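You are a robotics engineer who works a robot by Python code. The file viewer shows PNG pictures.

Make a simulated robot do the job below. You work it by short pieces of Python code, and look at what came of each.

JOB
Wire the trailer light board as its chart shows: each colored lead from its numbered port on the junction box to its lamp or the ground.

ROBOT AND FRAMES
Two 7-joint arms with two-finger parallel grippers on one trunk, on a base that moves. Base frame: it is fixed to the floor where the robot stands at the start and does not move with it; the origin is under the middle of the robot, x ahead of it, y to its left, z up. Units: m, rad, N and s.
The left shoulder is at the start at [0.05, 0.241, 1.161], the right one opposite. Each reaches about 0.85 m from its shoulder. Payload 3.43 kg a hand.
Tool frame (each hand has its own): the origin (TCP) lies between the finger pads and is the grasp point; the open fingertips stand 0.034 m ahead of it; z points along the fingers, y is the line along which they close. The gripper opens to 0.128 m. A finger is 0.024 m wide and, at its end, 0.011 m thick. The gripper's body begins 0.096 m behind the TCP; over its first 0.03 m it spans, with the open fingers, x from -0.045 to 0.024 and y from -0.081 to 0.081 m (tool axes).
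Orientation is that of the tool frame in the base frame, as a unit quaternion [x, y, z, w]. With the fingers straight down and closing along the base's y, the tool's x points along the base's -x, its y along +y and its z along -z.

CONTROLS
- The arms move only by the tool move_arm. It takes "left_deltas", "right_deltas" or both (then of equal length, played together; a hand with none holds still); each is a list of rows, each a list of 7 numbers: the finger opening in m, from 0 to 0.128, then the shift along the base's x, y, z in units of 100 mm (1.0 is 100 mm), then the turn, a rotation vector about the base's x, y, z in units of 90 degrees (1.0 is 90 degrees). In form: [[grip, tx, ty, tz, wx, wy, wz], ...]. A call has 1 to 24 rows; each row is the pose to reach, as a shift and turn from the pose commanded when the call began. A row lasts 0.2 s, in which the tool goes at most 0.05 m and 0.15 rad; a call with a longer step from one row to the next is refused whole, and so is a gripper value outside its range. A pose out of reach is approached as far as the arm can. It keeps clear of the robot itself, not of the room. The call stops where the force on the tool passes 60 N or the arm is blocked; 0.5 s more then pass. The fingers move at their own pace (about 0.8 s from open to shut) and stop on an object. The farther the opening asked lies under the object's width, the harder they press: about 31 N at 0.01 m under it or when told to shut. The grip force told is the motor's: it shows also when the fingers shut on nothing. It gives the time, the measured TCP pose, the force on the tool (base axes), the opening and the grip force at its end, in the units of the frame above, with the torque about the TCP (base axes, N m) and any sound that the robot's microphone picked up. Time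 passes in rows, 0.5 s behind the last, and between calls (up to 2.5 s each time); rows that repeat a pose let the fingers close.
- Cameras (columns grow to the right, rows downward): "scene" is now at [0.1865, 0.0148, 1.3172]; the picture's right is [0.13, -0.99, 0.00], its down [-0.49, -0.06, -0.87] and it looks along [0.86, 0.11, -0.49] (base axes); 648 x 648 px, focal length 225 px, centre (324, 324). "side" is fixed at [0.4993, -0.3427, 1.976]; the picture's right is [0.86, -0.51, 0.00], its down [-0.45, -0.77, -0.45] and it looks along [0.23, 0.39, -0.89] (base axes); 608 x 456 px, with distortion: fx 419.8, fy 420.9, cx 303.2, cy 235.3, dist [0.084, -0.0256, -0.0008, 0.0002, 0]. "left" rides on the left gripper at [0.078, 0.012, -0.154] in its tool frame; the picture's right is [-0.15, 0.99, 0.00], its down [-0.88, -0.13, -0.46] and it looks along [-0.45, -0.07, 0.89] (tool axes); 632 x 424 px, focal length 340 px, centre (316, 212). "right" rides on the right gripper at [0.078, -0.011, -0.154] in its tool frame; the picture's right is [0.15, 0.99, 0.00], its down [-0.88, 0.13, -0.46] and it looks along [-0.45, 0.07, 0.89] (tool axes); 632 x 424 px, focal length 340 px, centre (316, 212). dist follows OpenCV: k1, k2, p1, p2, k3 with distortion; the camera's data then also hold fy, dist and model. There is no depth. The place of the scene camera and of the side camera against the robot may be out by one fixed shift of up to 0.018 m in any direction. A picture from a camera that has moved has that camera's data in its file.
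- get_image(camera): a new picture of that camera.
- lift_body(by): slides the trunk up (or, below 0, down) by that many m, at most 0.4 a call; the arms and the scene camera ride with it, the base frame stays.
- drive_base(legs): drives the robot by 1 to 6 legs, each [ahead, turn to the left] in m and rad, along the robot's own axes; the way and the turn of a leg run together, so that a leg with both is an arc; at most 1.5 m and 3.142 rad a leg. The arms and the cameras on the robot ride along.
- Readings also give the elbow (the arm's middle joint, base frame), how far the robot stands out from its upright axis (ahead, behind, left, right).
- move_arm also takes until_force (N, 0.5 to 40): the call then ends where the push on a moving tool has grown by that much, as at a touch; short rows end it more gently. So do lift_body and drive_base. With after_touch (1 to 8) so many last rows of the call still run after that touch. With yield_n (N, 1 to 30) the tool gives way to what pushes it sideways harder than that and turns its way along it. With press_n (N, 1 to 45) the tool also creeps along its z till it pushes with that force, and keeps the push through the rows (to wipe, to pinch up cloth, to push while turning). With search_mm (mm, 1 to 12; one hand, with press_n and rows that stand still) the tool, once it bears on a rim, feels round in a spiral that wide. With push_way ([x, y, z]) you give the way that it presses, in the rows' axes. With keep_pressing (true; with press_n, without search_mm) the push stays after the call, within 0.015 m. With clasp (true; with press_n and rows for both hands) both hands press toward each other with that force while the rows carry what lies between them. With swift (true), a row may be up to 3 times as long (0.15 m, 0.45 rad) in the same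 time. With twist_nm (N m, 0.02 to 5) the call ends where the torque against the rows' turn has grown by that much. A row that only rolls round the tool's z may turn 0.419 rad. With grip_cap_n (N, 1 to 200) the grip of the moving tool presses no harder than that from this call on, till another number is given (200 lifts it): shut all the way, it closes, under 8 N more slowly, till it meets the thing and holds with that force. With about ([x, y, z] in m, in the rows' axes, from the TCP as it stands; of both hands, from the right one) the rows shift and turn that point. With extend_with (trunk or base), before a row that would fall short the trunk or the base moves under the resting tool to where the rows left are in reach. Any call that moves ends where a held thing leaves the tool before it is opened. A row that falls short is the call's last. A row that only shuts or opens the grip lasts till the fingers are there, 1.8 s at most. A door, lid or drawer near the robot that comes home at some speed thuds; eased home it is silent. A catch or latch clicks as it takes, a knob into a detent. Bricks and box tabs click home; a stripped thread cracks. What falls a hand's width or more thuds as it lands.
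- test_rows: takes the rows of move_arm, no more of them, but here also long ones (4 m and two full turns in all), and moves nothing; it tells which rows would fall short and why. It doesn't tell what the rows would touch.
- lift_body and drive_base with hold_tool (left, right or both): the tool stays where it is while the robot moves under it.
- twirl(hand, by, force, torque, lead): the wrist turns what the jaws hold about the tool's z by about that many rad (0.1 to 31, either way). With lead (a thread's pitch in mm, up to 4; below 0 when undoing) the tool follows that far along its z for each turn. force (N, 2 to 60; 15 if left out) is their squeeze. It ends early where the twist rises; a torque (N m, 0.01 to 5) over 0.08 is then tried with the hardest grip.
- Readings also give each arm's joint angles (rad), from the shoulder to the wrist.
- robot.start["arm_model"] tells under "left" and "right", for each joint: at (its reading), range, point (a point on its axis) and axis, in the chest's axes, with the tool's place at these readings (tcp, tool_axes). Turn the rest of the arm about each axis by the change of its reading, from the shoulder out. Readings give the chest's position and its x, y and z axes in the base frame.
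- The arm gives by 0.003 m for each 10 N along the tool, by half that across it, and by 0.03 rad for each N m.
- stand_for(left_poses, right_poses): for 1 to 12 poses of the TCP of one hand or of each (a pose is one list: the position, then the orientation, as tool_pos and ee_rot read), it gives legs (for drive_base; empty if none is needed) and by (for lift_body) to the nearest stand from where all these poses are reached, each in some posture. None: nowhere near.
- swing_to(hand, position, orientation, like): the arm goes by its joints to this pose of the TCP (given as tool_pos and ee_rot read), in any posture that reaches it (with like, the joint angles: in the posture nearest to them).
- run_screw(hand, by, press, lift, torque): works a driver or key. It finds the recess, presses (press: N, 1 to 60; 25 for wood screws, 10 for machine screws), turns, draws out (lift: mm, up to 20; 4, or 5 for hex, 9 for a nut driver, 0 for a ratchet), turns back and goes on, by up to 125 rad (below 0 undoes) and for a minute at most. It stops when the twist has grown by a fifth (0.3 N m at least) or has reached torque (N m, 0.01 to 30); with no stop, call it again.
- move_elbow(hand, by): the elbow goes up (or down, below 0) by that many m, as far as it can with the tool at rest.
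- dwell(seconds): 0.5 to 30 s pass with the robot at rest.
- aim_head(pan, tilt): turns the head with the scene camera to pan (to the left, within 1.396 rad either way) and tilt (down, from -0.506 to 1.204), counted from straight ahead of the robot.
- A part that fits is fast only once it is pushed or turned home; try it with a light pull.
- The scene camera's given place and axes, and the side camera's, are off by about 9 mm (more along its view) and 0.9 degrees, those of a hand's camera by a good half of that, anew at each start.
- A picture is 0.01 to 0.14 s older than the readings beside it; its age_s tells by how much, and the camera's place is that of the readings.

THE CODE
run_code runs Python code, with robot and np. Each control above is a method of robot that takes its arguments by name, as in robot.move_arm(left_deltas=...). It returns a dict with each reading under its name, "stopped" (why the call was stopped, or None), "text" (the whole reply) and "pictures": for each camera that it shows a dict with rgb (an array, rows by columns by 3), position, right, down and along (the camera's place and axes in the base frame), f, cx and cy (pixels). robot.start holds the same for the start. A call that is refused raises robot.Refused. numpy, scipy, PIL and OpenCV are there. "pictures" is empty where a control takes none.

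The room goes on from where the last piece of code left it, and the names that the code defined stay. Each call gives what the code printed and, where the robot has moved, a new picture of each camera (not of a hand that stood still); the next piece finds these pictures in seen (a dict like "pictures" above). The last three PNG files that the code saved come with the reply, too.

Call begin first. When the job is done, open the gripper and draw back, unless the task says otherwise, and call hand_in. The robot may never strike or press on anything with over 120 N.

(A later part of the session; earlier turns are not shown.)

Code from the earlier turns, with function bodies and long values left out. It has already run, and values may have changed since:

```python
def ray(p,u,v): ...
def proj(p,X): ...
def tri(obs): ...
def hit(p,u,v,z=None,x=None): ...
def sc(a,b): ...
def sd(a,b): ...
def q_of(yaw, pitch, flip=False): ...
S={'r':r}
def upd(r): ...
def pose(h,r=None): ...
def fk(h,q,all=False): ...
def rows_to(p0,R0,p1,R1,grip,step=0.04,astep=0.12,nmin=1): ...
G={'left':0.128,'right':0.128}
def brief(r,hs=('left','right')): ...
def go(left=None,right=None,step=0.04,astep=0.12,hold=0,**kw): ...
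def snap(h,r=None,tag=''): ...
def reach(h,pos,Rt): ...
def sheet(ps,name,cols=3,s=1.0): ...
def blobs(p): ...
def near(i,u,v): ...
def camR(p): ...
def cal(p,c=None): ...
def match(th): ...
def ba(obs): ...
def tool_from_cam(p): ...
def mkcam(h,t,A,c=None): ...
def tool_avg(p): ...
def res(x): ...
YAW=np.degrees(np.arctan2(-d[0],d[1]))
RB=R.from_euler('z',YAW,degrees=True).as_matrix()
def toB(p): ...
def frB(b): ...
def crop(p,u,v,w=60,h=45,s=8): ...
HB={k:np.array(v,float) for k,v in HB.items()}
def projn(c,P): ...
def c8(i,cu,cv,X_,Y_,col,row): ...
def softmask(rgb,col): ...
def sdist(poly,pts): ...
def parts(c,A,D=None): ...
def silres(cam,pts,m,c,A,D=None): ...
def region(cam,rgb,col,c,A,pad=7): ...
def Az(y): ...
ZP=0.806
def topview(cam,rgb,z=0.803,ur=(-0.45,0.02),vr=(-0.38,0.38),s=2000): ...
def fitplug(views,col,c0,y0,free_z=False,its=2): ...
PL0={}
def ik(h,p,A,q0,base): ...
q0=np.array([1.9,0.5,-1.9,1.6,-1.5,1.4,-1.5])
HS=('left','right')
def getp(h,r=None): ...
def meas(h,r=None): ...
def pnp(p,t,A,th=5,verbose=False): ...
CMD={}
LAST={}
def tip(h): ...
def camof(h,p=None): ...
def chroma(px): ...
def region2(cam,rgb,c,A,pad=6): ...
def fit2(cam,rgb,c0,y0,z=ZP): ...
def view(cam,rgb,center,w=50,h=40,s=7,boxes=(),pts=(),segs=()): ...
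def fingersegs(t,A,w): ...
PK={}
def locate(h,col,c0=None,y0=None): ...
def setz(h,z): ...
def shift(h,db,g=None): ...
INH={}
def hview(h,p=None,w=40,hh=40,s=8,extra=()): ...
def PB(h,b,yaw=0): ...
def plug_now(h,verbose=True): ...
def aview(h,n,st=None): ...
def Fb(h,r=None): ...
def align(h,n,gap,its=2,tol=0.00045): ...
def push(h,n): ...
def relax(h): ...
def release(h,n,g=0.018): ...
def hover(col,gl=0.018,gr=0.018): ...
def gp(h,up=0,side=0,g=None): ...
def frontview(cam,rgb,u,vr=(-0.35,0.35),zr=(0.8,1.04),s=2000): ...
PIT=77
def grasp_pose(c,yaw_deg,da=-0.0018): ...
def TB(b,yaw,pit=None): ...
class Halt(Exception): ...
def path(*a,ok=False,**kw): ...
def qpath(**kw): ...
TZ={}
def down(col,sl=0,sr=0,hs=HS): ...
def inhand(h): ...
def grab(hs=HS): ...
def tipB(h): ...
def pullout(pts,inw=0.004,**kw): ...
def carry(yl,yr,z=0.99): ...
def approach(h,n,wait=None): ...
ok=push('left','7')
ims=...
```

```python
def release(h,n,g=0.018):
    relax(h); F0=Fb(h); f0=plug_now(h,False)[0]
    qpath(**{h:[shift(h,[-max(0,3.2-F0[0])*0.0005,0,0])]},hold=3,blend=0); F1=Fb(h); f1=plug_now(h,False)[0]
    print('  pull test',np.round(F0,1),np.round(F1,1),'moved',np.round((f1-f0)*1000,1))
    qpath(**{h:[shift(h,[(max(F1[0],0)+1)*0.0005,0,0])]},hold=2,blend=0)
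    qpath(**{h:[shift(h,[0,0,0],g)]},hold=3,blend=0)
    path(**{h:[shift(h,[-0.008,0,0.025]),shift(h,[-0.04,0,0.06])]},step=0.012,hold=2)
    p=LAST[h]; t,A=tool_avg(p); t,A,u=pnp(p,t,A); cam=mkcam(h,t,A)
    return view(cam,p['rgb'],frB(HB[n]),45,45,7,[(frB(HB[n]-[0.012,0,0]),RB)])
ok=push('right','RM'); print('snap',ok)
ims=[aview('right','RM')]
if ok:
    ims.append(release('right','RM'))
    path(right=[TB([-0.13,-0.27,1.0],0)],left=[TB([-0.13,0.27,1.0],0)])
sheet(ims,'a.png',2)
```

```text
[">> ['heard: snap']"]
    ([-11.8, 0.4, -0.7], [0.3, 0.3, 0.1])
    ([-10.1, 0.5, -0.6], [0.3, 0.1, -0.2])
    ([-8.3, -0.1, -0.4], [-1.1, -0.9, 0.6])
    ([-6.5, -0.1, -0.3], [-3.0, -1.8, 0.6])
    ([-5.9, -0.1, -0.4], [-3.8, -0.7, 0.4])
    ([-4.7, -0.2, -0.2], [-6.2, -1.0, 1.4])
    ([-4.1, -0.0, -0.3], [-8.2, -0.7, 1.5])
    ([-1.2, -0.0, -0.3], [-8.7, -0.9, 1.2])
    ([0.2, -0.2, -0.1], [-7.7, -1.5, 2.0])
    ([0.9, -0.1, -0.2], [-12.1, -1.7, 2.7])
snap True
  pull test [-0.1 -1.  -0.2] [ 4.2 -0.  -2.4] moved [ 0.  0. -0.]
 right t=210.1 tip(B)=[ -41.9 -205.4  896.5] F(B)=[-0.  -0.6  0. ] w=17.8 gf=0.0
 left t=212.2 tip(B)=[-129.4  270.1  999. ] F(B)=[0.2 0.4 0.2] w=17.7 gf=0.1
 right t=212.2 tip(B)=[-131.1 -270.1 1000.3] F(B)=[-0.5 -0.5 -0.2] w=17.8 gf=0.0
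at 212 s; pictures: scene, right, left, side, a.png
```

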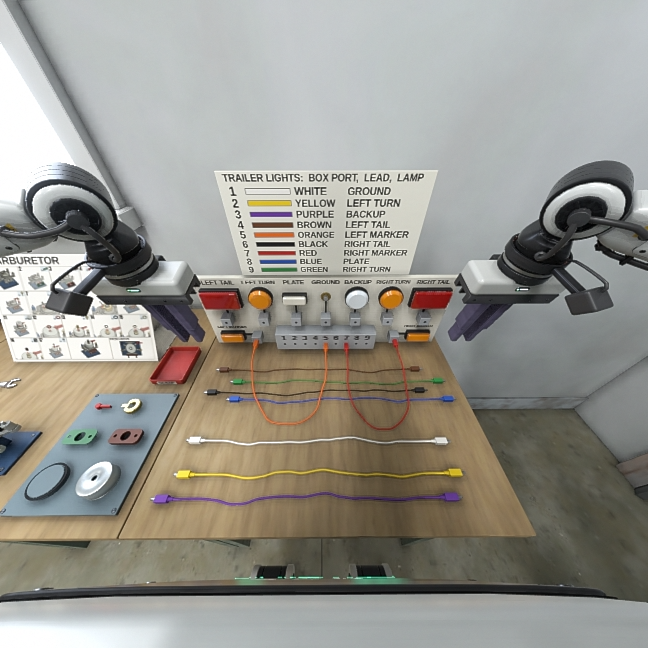

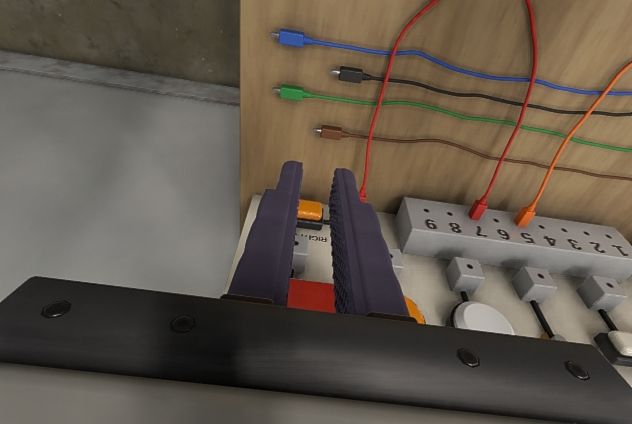

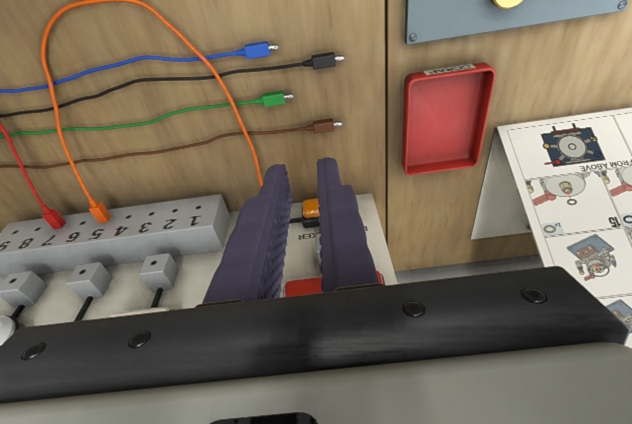

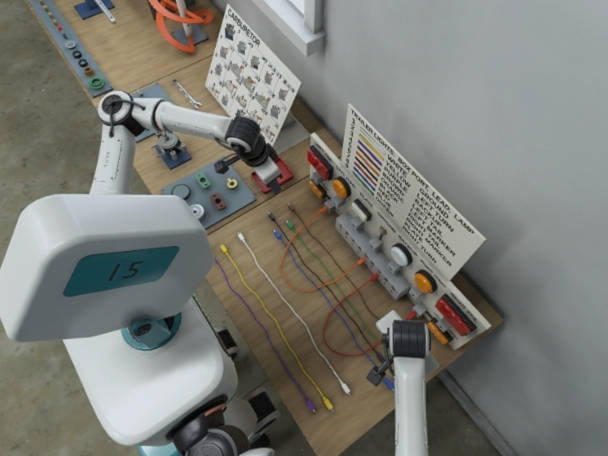

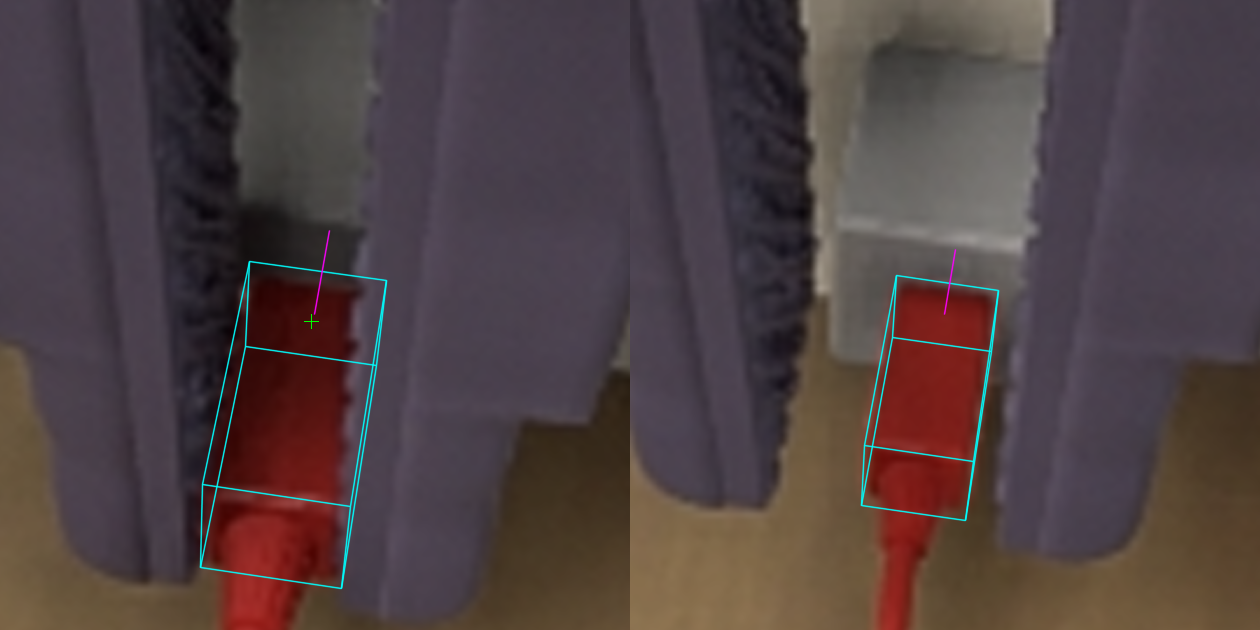

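```python
ims=hover('blue',0.0168,0.018); ims+=down('blue',-0.0012,0); sheet(ims,'a.png',2)
```

```text
left t=216.5 tip(B)=[-158.2  229.   842.3] F(B)=[ 0.3 -0.3  0.7] w=16.8 gf=0.1
 right t=216.5 tip(B)=[-159.8 -307.   841.2] F(B)=[ 0.5  0.3 -0.3] w=17.8 gf=0.0
 fit left blue [-159.1  230.6  806. ] 89.9 0.12
 fit right blue [-159.9 -306.8  806. ] -90.0 0.109
 fit left blue [-160.6  232.2  806. ] 89.2 0.114
 fit right blue [-160.4 -307.1  806. ] -90.1 0.105
 touch left True corner z 802.2 [ 0.5 -0.4  0.6]
 touch right True corner z 800.3 [ 0.1 -0.6  0.5]
Traceback (most recent call last):
  File "code43", line 2, in <module>
    ims=hover('blue',0.0168,0.018); ims+=down('blue',-0.0012,0); sheet(ims,'a.png',2)
                                                                 ~~~~~^^^^^^^^^^^^^^^
  File "code11", line 24, in sheet
    Image.fromarray(np.vstack([np.hstack(ims[i:i+cols]) for i in range(0,len(ims),cols)])).save(name)
                    ~~~~~~~~~^^^^^^^^^^^^^^^^^^^^^^^^^^^^^^^^^^^^^^^^^^^^^^^^^^^^^^^^^^^^
ValueError: all the input array dimensions except for the concatenation axis must match exactly, but along dimension 1, the array at index 0 has size 1400 and the array at index 1 has size 1260
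at 225 s; pictures: scene, right, left, side
```

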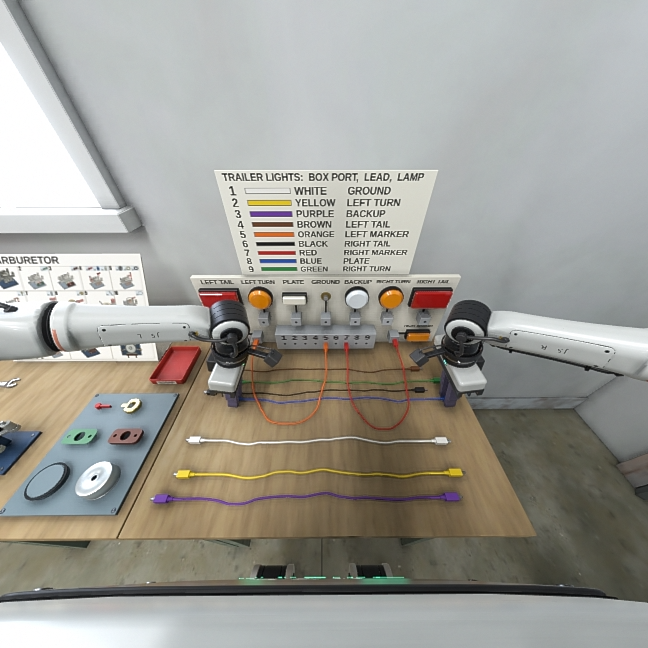

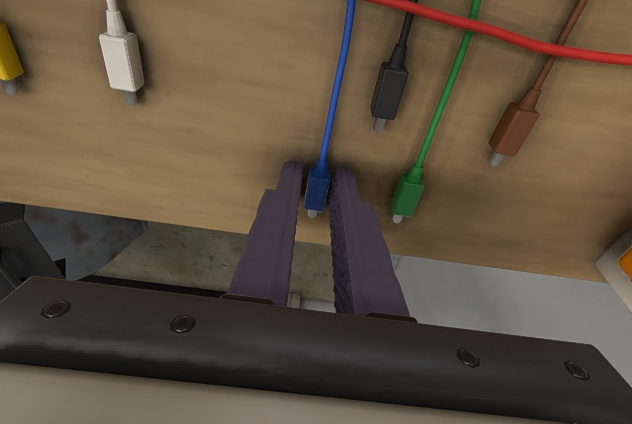

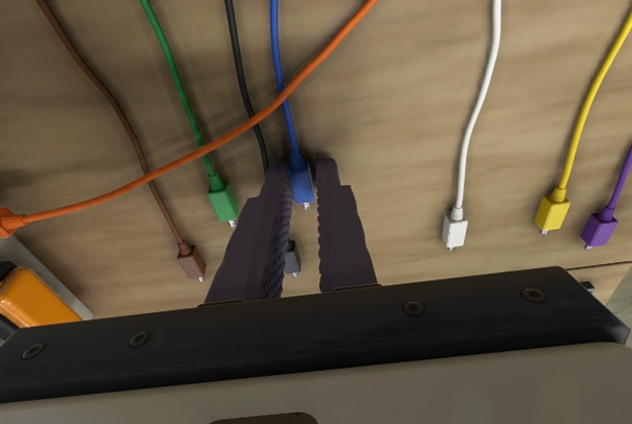

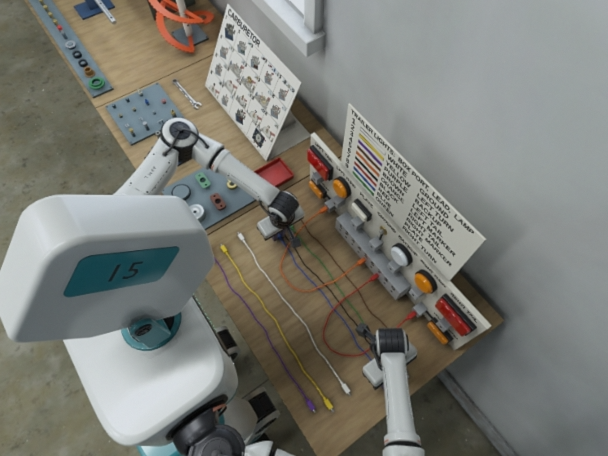

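```python
def locate(h,col,c0=None,y0=None):
    p=LAST[h]; t,A=tool_avg(p); cam=mkcam(h,t,A); key=(col,h[0].upper())
    if c0 is None: c0,y0=PL0[key]
    c,y,e=fit2(cam,p['rgb'],c0,y0); print(' fit',h,col,np.round(toB(c)*1000,1),round(np.degrees(y)-YAW,1),round(e,3))
    PK[h]=(c+(CMD[h][0]-t)*[1,1,0],y); PL0[key]=(c,y)
    return view(cam,p['rgb'],c,45,45,7,[(c,Az(y))],segs=fingersegs(t,A,G[h]))
def retouch(h,du):
    qpath(**{h:[shift(h,[du,0,0.0008])]},step=0.001,hold=1)
    r=qpath(**{h:[shift(h,[0,0,-0.007])]},step=0.0005,hold=0,until_force=2.5,ok=True)
    TZ[h]=tip(h)[2]-0.012*np.cos(np.radians(PIT)); print(' touch',h,bool(r['stopped']),'corner z %.1f'%(TZ[h]*1000),np.round(Fb(h),1))
retouch('left',-0.002)
if TZ['left']<0.8013: sheet(grab(),'a.png',2)
```

```text
touch left True corner z 800.0 [ 0.4 -0.   0.6]
 left t=229.7 tip(B)=[-162.8  229.6  802.8] F(B)=[-0.  -0.1  1.1] w=10.9 gf=30.3
 right t=229.7 tip(B)=[-161.9 -305.2  803.1] F(B)=[-0.3 -0.2  0.5] w=11.0 gf=31.0
 in hand left [-2.6256  0.3    31.4292]
 in hand right [-2.4204  0.8    31.5152]
 left t=232.5 tip(B)=[-166.   224.8  825.2] F(B)=[ 0.2 -0.1 -0.1] w=10.9 gf=30.7
 right t=232.5 tip(B)=[-165.3 -303.   824.4] F(B)=[ 0.1 -0.   0.3] w=11.0 gf=30.5
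at 233 s; pictures: scene, right, left, side, a.png
```

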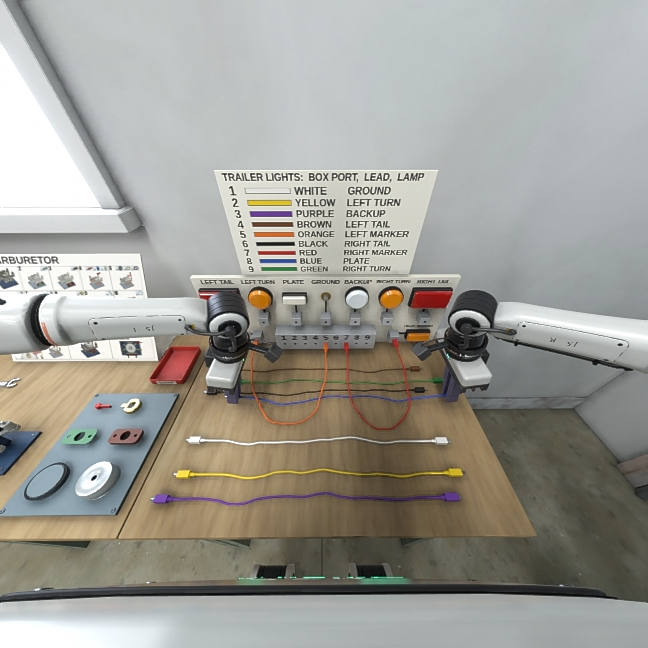

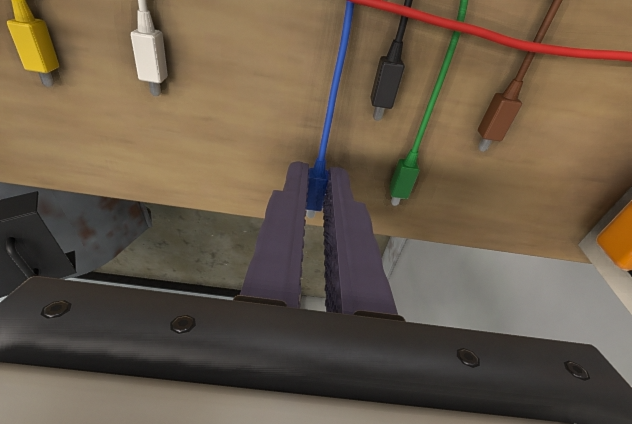

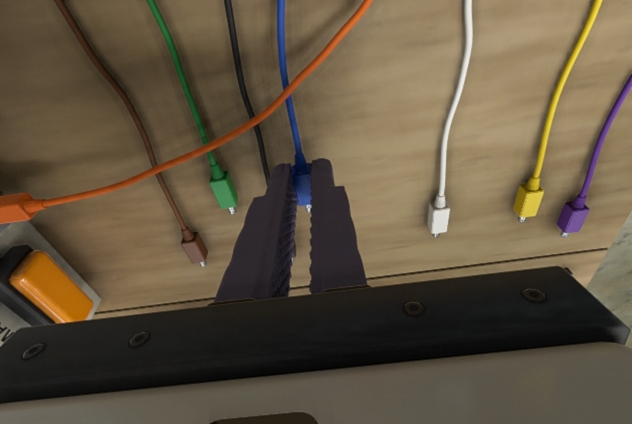

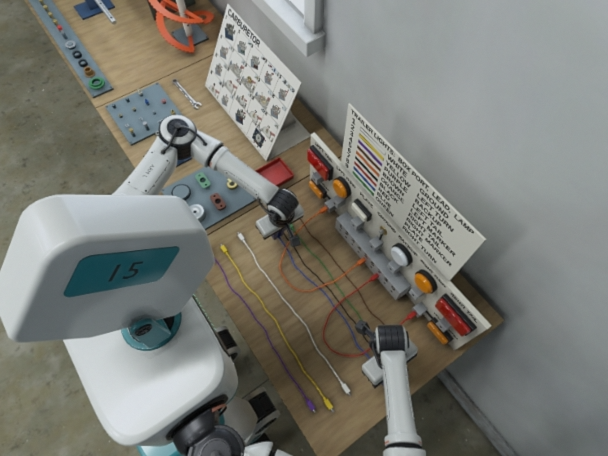

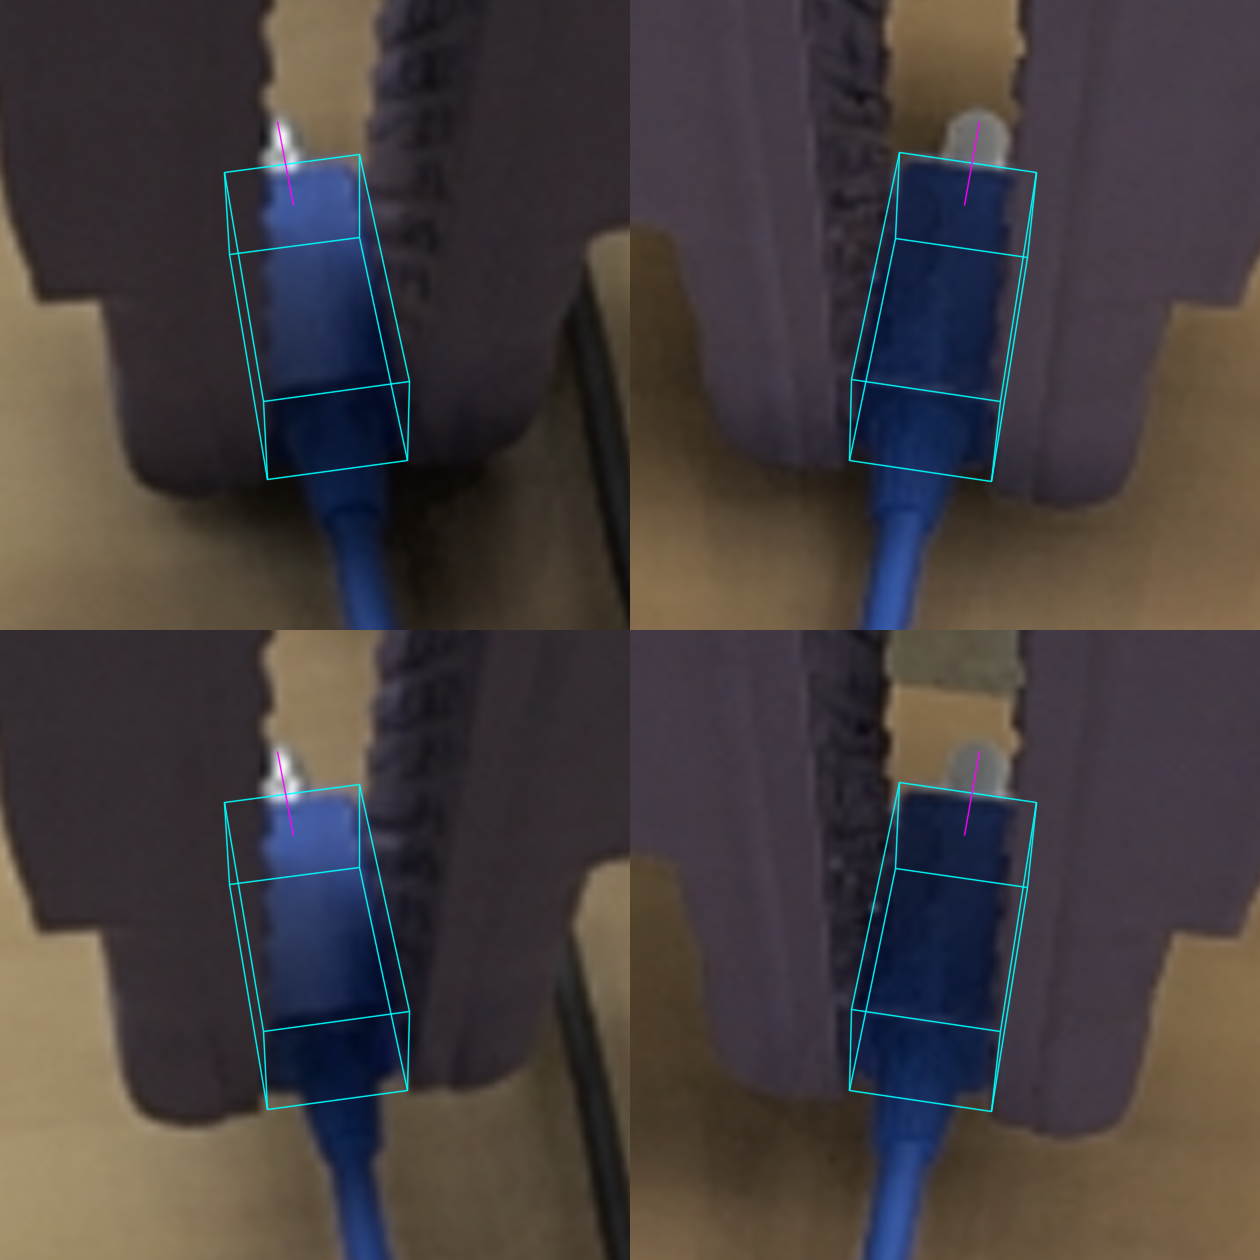

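```python
r=pullout([(-0.215,0.855),(-0.255,0.885),(-0.295,0.885)],0.001)
```

```text
left t=239.0 tip(B)=[-295.   222.5  884.9] F(B)=[ 0.4  0.8 -0.3] w=10.9 gf=31.5
 right t=239.0 tip(B)=[-294.5 -298.3  884.9] F(B)=[-0.2  0.8  1. ] w=11.0 gf=31.1
at 239 s; pictures: scene, right, left, side
```

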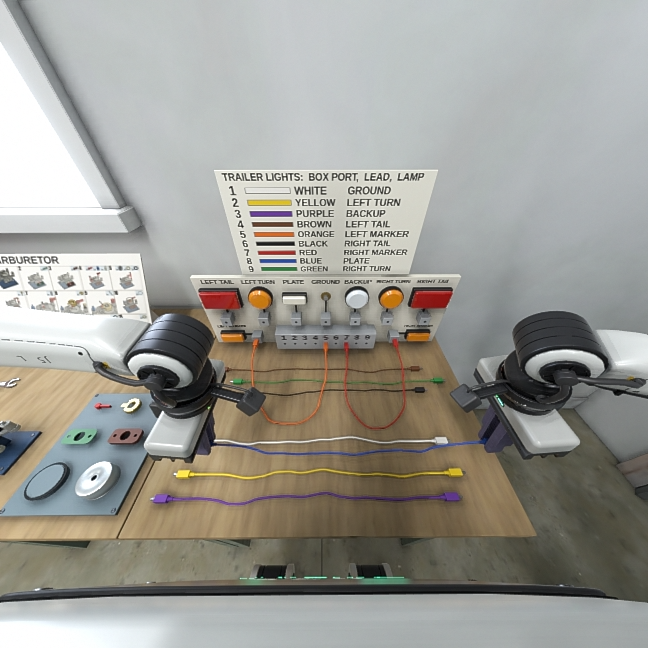

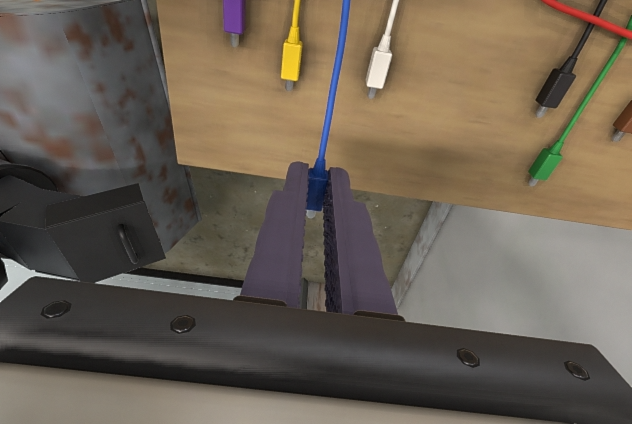

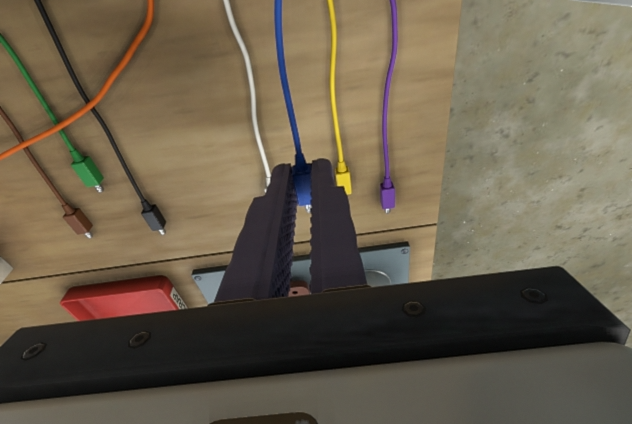

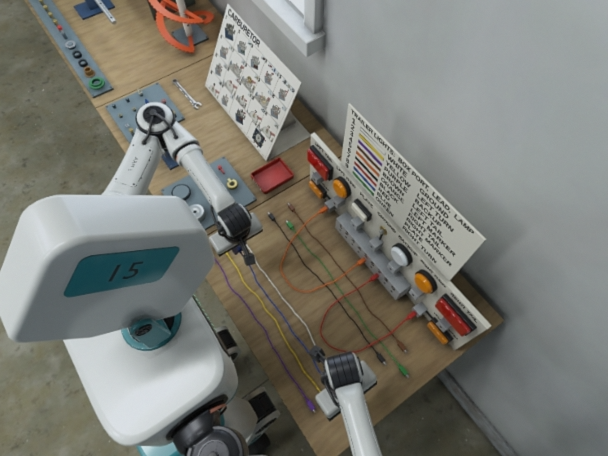

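```python
def putdown(tg,col):
    W={}
    for h,(u,v,yaw) in tg.items(): W[h]=[TB([u,v,0.83],yaw),TB([u,v,0.808],yaw)]
    path(**W,step=0.008,hold=1,quiet=True)
    for h in tg:
        r=qpath(**{h:[shift(h,[0,0,-0.008])]},step=0.0007,hold=0,until_force=2.5,ok=True); print(' down',h,bool(r['stopped']),np.round(tip(h)[2]*1000,1))
        if tip(h)[2]>0.8055: raise Halt('high')
    for h in tg:
        t,Rr=CMD[h]; A=Rr.as_matrix(); c=t+A@INH[h][0]; c[2]=ZP; a=(A@INH[h][1])[:,0]; PL0[col,h[0].upper()]=(c,np.arctan2(a[1],a[0]))
    path(**{h:[shift(h,[0,0,0.0004],0.018)] for h in tg},hold=3,quiet=True,blend=0)
    path(**{h:[shift(h,[0,0,0.035])] for h in tg},step=0.01,hold=2)
    return [locate(h,col) for h in tg]
ims=putdown({'left':(-0.290,0.228,90),'right':(-0.290,-0.303,-90)},'blue')
path(left=[shift('left',[0.03,0,0.07])],right=[shift('right',[0.03,0,0.07])],hold=0,quiet=True)
def hover2(col,gl=0.018,gr=0.018):
    W={}
    for h,g in zip(HS,(gl,gr)):
        c,y=PL0[col,h[0].upper()]; b=toB(c); yy=np.degrees(y)-YAW
        W[h]=[TB([b[0],b[1],0.91],yy)+(g,),TB(b+[0,0,0.036],yy)]
    path(**W,hold=2)
    return [locate(h,col) for h in HS]
for h,p in (('left',None),('right',None)):
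    c,y=PL0['green',h[0].upper()]; print(h,toB(c),reach(h,*TB(toB(c),np.degrees(y)-YAW)))
ims+=hover2('green'); sheet(ims,'a.png',2)
```

```text
down left True 803.1
 down right True 803.0
 left t=249.5 tip(B)=[-289.8  227.8  838.3] F(B)=[ 0.5  0.6 -0.5] w=17.7 gf=0.1
 right t=249.5 tip(B)=[-290.  -303.1  838.3] F(B)=[0.5 0.4 0.1] w=18.1 gf=0.2
 fit left blue [-289.7  231.5  806. ] 88.1 0.113
 fit right blue [-289.1 -306.7  806. ] -88.8 0.105
left [-0.1089  0.2366  0.806 ] every row is in reach
right [-0.1074 -0.3012  0.806 ] every row is in reach
 left t=252.8 tip(B)=[-108.5  238.5  842.1] F(B)=[ 0.5 -0.3  0.2] w=17.7 gf=0.0
 right t=252.8 tip(B)=[-106.2 -300.8  840.4] F(B)=[-0.3  0.7  0.3] w=18.1 gf=0.1
 fit left green [-108.8  238.3  806. ] 89.9 0.128
 fit right green [-106.1 -302.1  806. ] -89.2 0.124
at 253 s; pictures: scene, right, left, side, a.png
```

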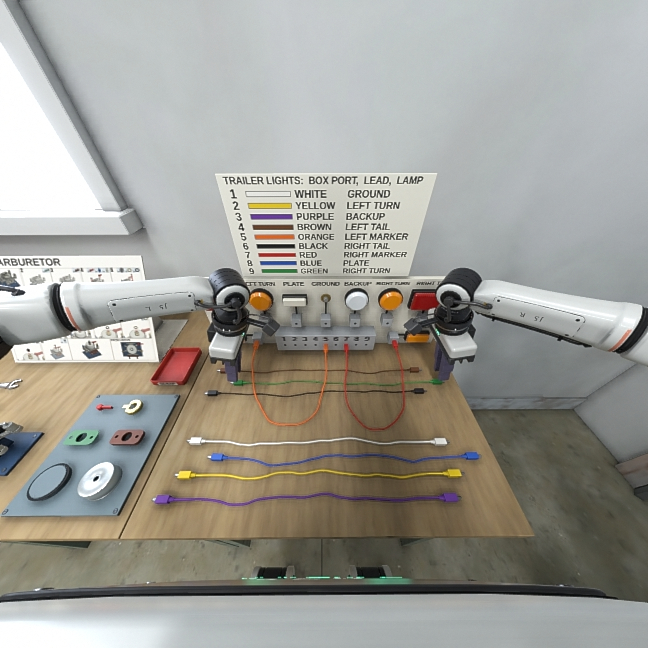

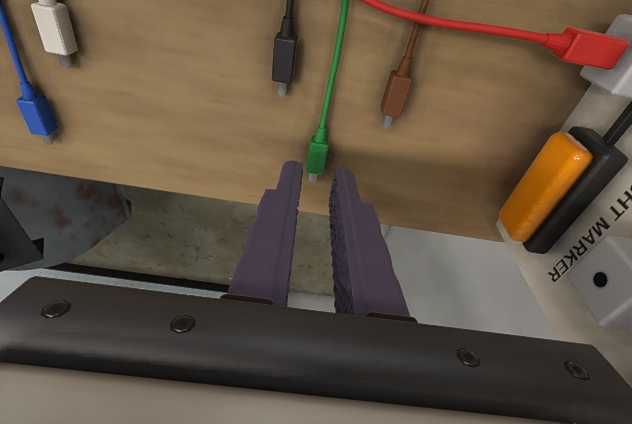

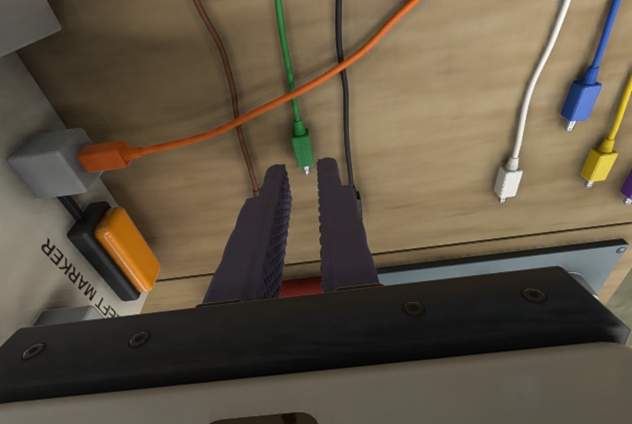

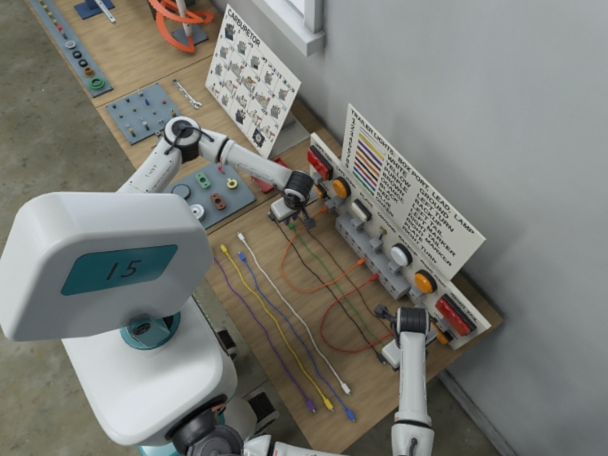

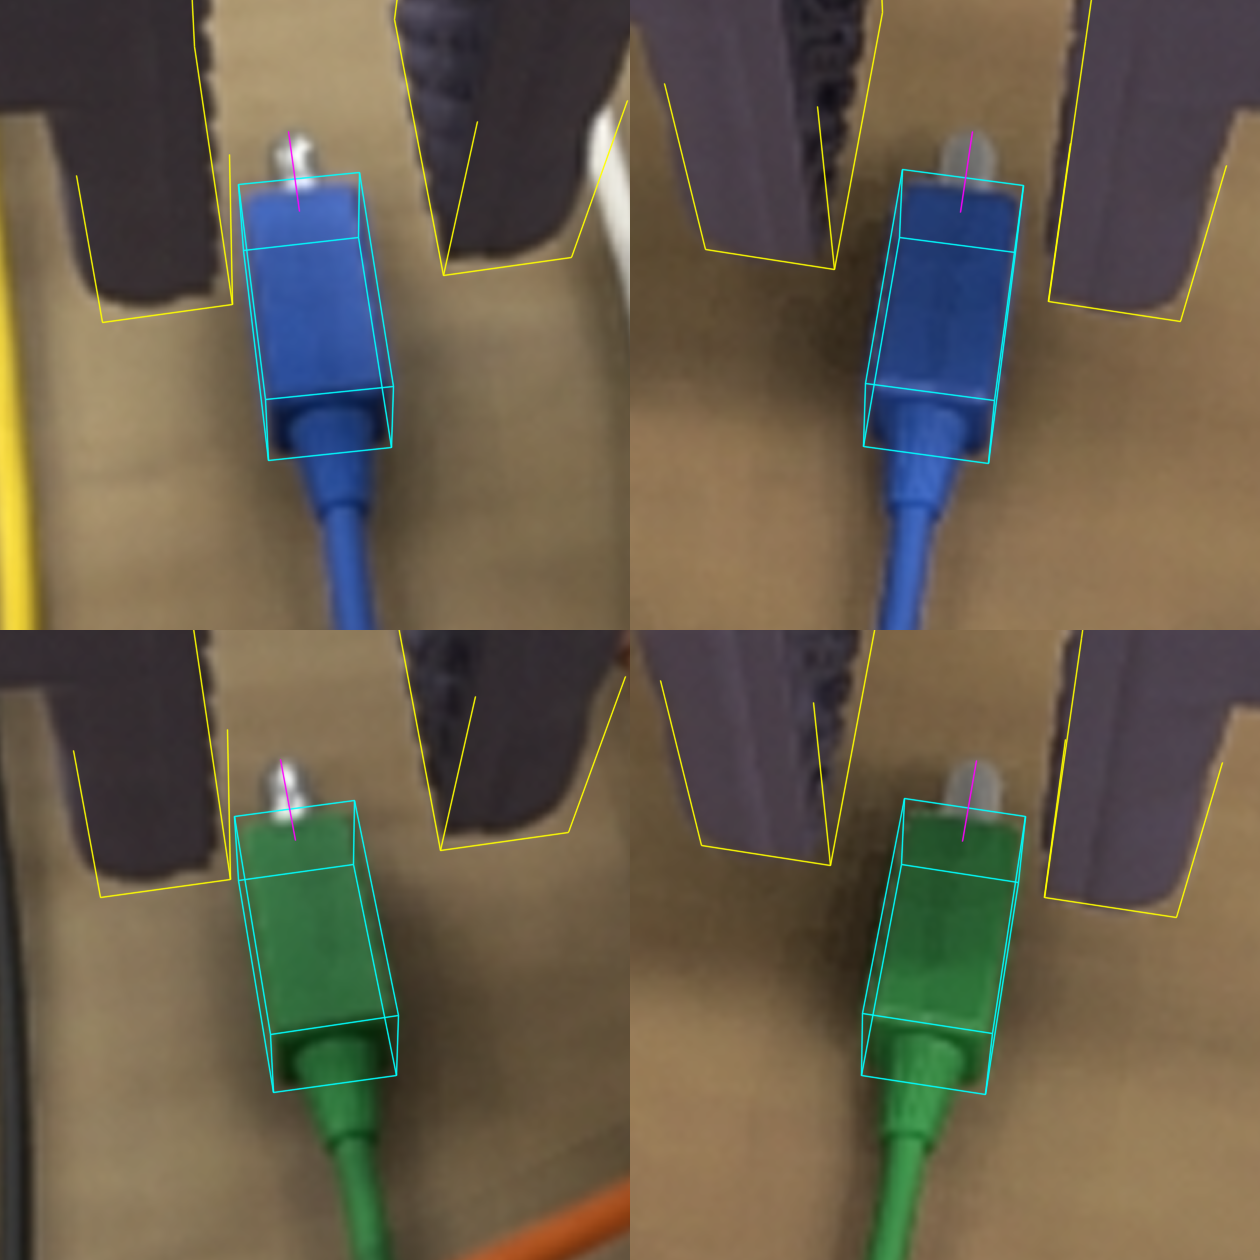

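```python
ims=down('green',0,0)
if max(TZ.values())<0.8015: ims=grab()
sheet(ims,'a.png',2)
```

```text
fit left green [-109.2  237.2  806. ] 89.6 0.118
 fit right green [-106.5 -301.9  806. ] -89.1 0.136
 touch left True corner z 800.2 [-0.3  1.4  0.7]
 touch right True corner z 800.7 [-0.4  0.1  0.4]
 left t=263.2 tip(B)=[-107.9  234.6  802.9] F(B)=[ 0.4 -0.3  0.3] w=11.0 gf=30.9
 right t=263.2 tip(B)=[-107.  -299.4  803.2] F(B)=[ 0.2  0.4 -0.3] w=11.2 gf=31.1
 in hand left [-3.2358  0.3    31.6826]
 in hand right [-2.2202  0.8    31.6037]
 left t=266.2 tip(B)=[-111.3  230.8  825.2] F(B)=[ 0.1  0.1 -0.1] w=11.0 gf=31.4
 right t=266.2 tip(B)=[-110.1 -295.9  825.9] F(B)=[ 0.8 -1.  -0.5] w=11.2 gf=30.9
at 266 s; pictures: scene, right, left, side, a.png
```

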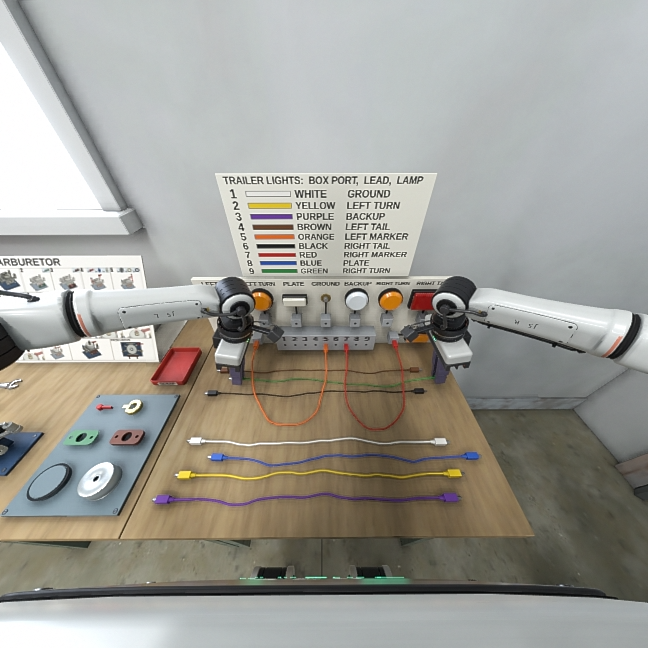

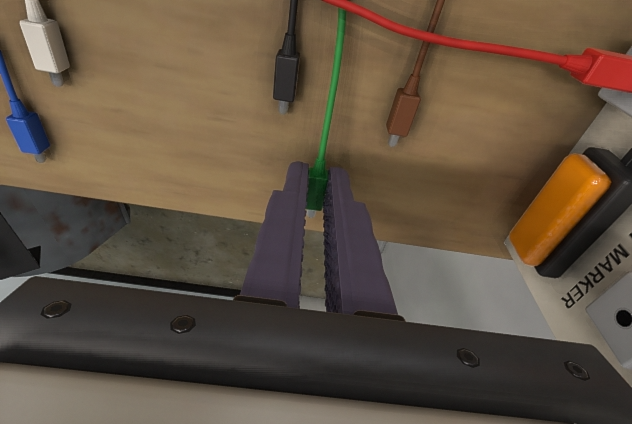

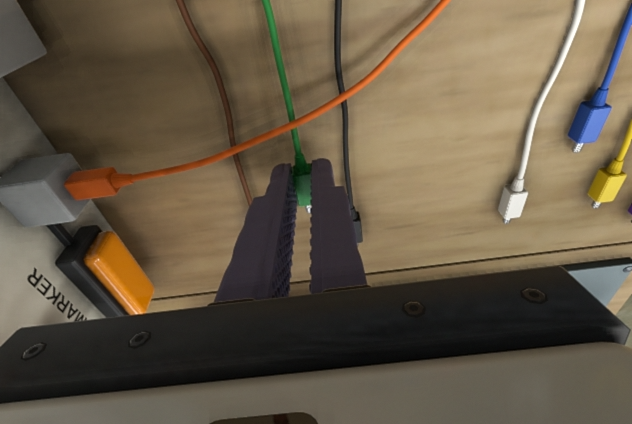

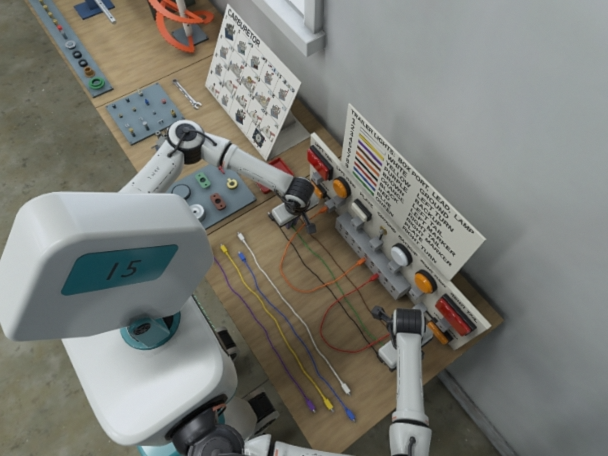

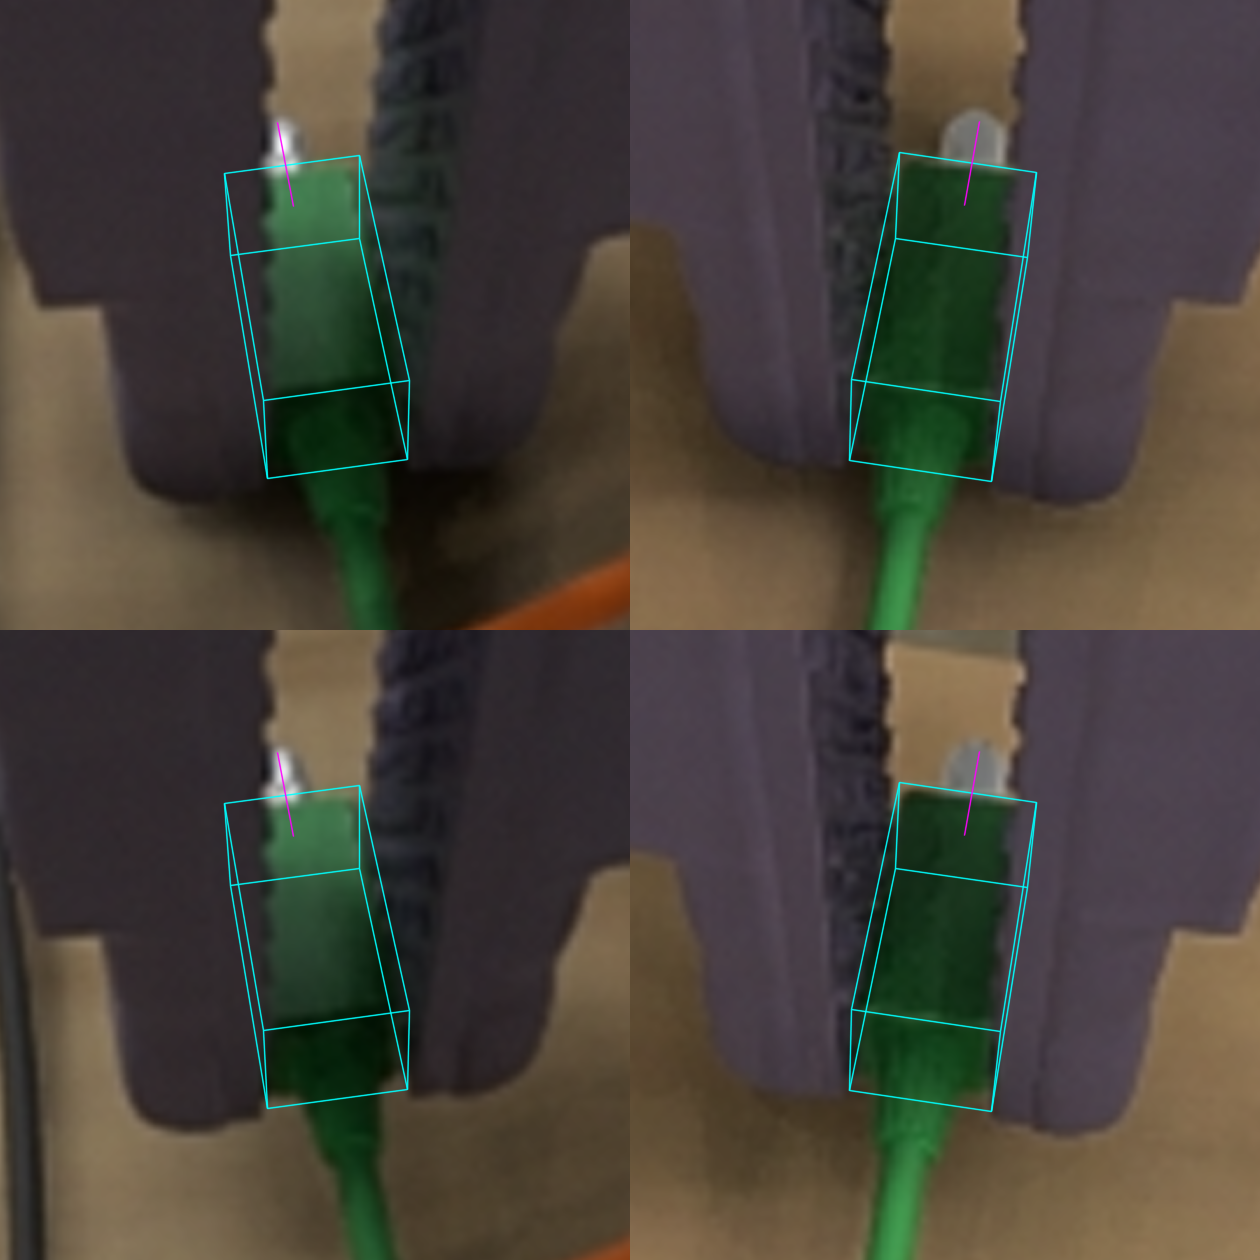

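```python
r=pullout([(-0.113,0.85),(-0.135,0.875),(-0.22,0.89),(-0.28,0.90)],-0.0004)
print(reach('left',*PB('left',HB['9']+[0.008,0,0])))
```

```text
left t=275.4 tip(B)=[-279.3  232.6  899.9] F(B)=[ 0.1  0.2 -0.3] w=11.0 gf=30.6
 right t=275.4 tip(B)=[-280.  -298.3  900. ] F(B)=[-0.8  0.8  0.9] w=11.2 gf=30.7
left hand would fall short: row 7 (row 7: the arm would meet the robot's body; short by 0.038 m and 0.122 rad; no clear posture reaches the last pose from here; it does with the base 0.1 m ahead and 0.0 to the left; it does with the tool turned by [-0.157, -0.192, -0.035] rad about the base axes; with extend_with the robot looks for a place from which the rows are in reach)
at 275 s; pictures: scene, right, left, side
```

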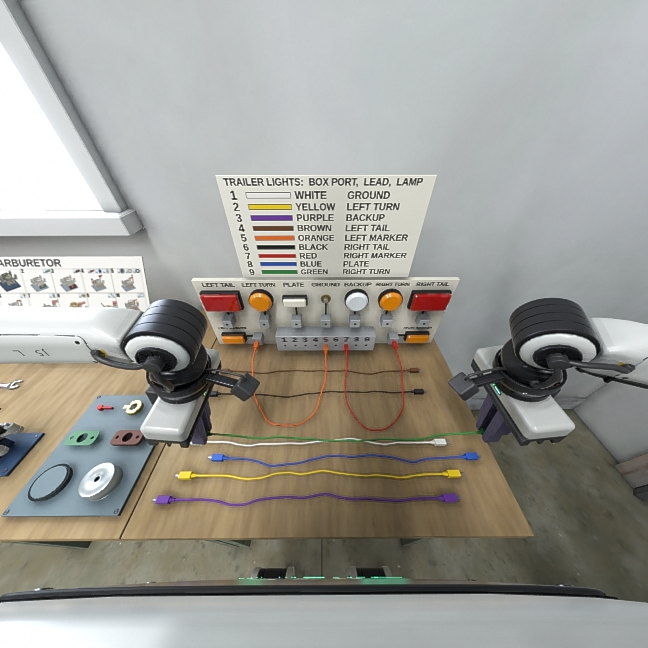

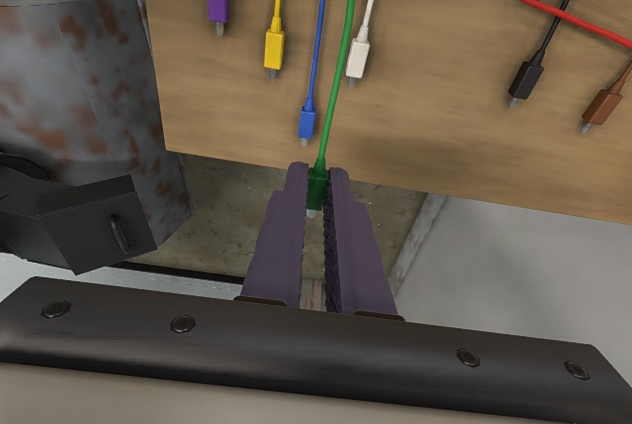

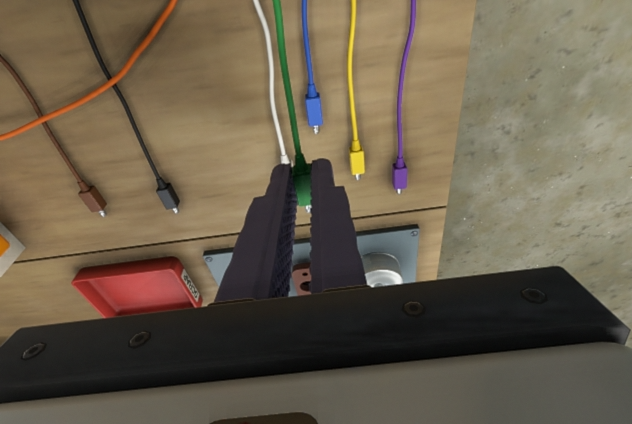

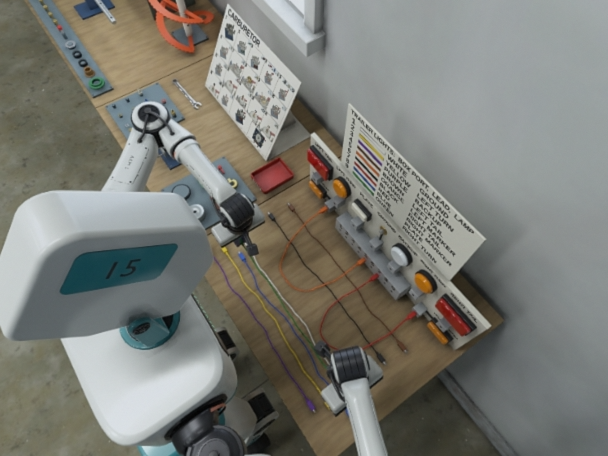

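```python
def resync():
    for h in HS:
        t,Rm,p=meas(h); CMD[h]=(t,Rm); LAST[h]=p
cp=S['r']['chest position']; print(cp,S['r']['robot x, y, heading'])
for dh,dx in ((0,0),(-0.15,0),(-0.22,0),(-0.15,0.03),(-0.22,0.02)):
    base=(cp[0]+dx,cp[1],0.081+dh,cp[2]); o=[]
    for h,n in (('left','9'),('left','7'),('right','RTURN')):
        p,Rt=PB(h,HB[n]+[0.008,0,0]); q,e=ik(h,p,Rt.as_matrix(),q0,base); o.append((n,np.round(q[[1,3]],2).tolist(),round(e,1)))
    print(dh,dx,o)
carry(0.06,-0.22)
r=upd(robot.drive_base(legs=[[0,-0.22]])); print(r['stopped'],r['robot x, y, heading']); resync()
print(reach('left',*PB('left',HB['9']+[0.008,0,0])))
print(reach('right',*PB('right',[-0.05,-0.35,0.91])))
```

```text
[0.298, -0.0381, 1.1757] [0.297, -0.0377, 0.086]
0 0 [('9', [-0.38, 0.53], np.float64(15.7)), ('7', [-0.23, 0.73], np.float64(0.0)), ('RTURN', [0.52, 1.34], np.float64(0.0))]
-0.15 0 [('9', [-0.19, 0.73], np.float64(0.0)), ('7', [0.04, 1.04], np.float64(0.0)), ('RTURN', [0.26, 1.11], np.float64(0.0))]
-0.22 0 [('9', [-0.06, 0.89], np.float64(0.0)), ('7', [0.15, 1.16], np.float64(0.0)), ('RTURN', [0.14, 0.98], np.float64(0.0))]
-0.15 0.03 [('9', [-0.12, 0.96], np.float64(0.0)), ('7', [0.09, 1.22], np.float64(0.0)), ('RTURN', [0.34, 1.3], np.float64(0.0))]
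-0.22 0.02 [('9', [-0.02, 1.02], np.float64(0.0)), ('7', [0.18, 1.27], np.float64(0.0)), ('RTURN', [0.2, 1.13], np.float64(0.0))]
 left t=279.6 tip(B)=[-125.4   59.1  986.9] F(B)=[0.7 0.  0.7] w=11.0 gf=31.0
 right t=279.6 tip(B)=[-123.4 -221.   986.6] F(B)=[-0.3  0.1  0. ] w=11.2 gf=31.0
None [0.3009, -0.0352, -0.134]
every row is in reach
every row is in reach
at 281 s; pictures: scene, right, left, side
```

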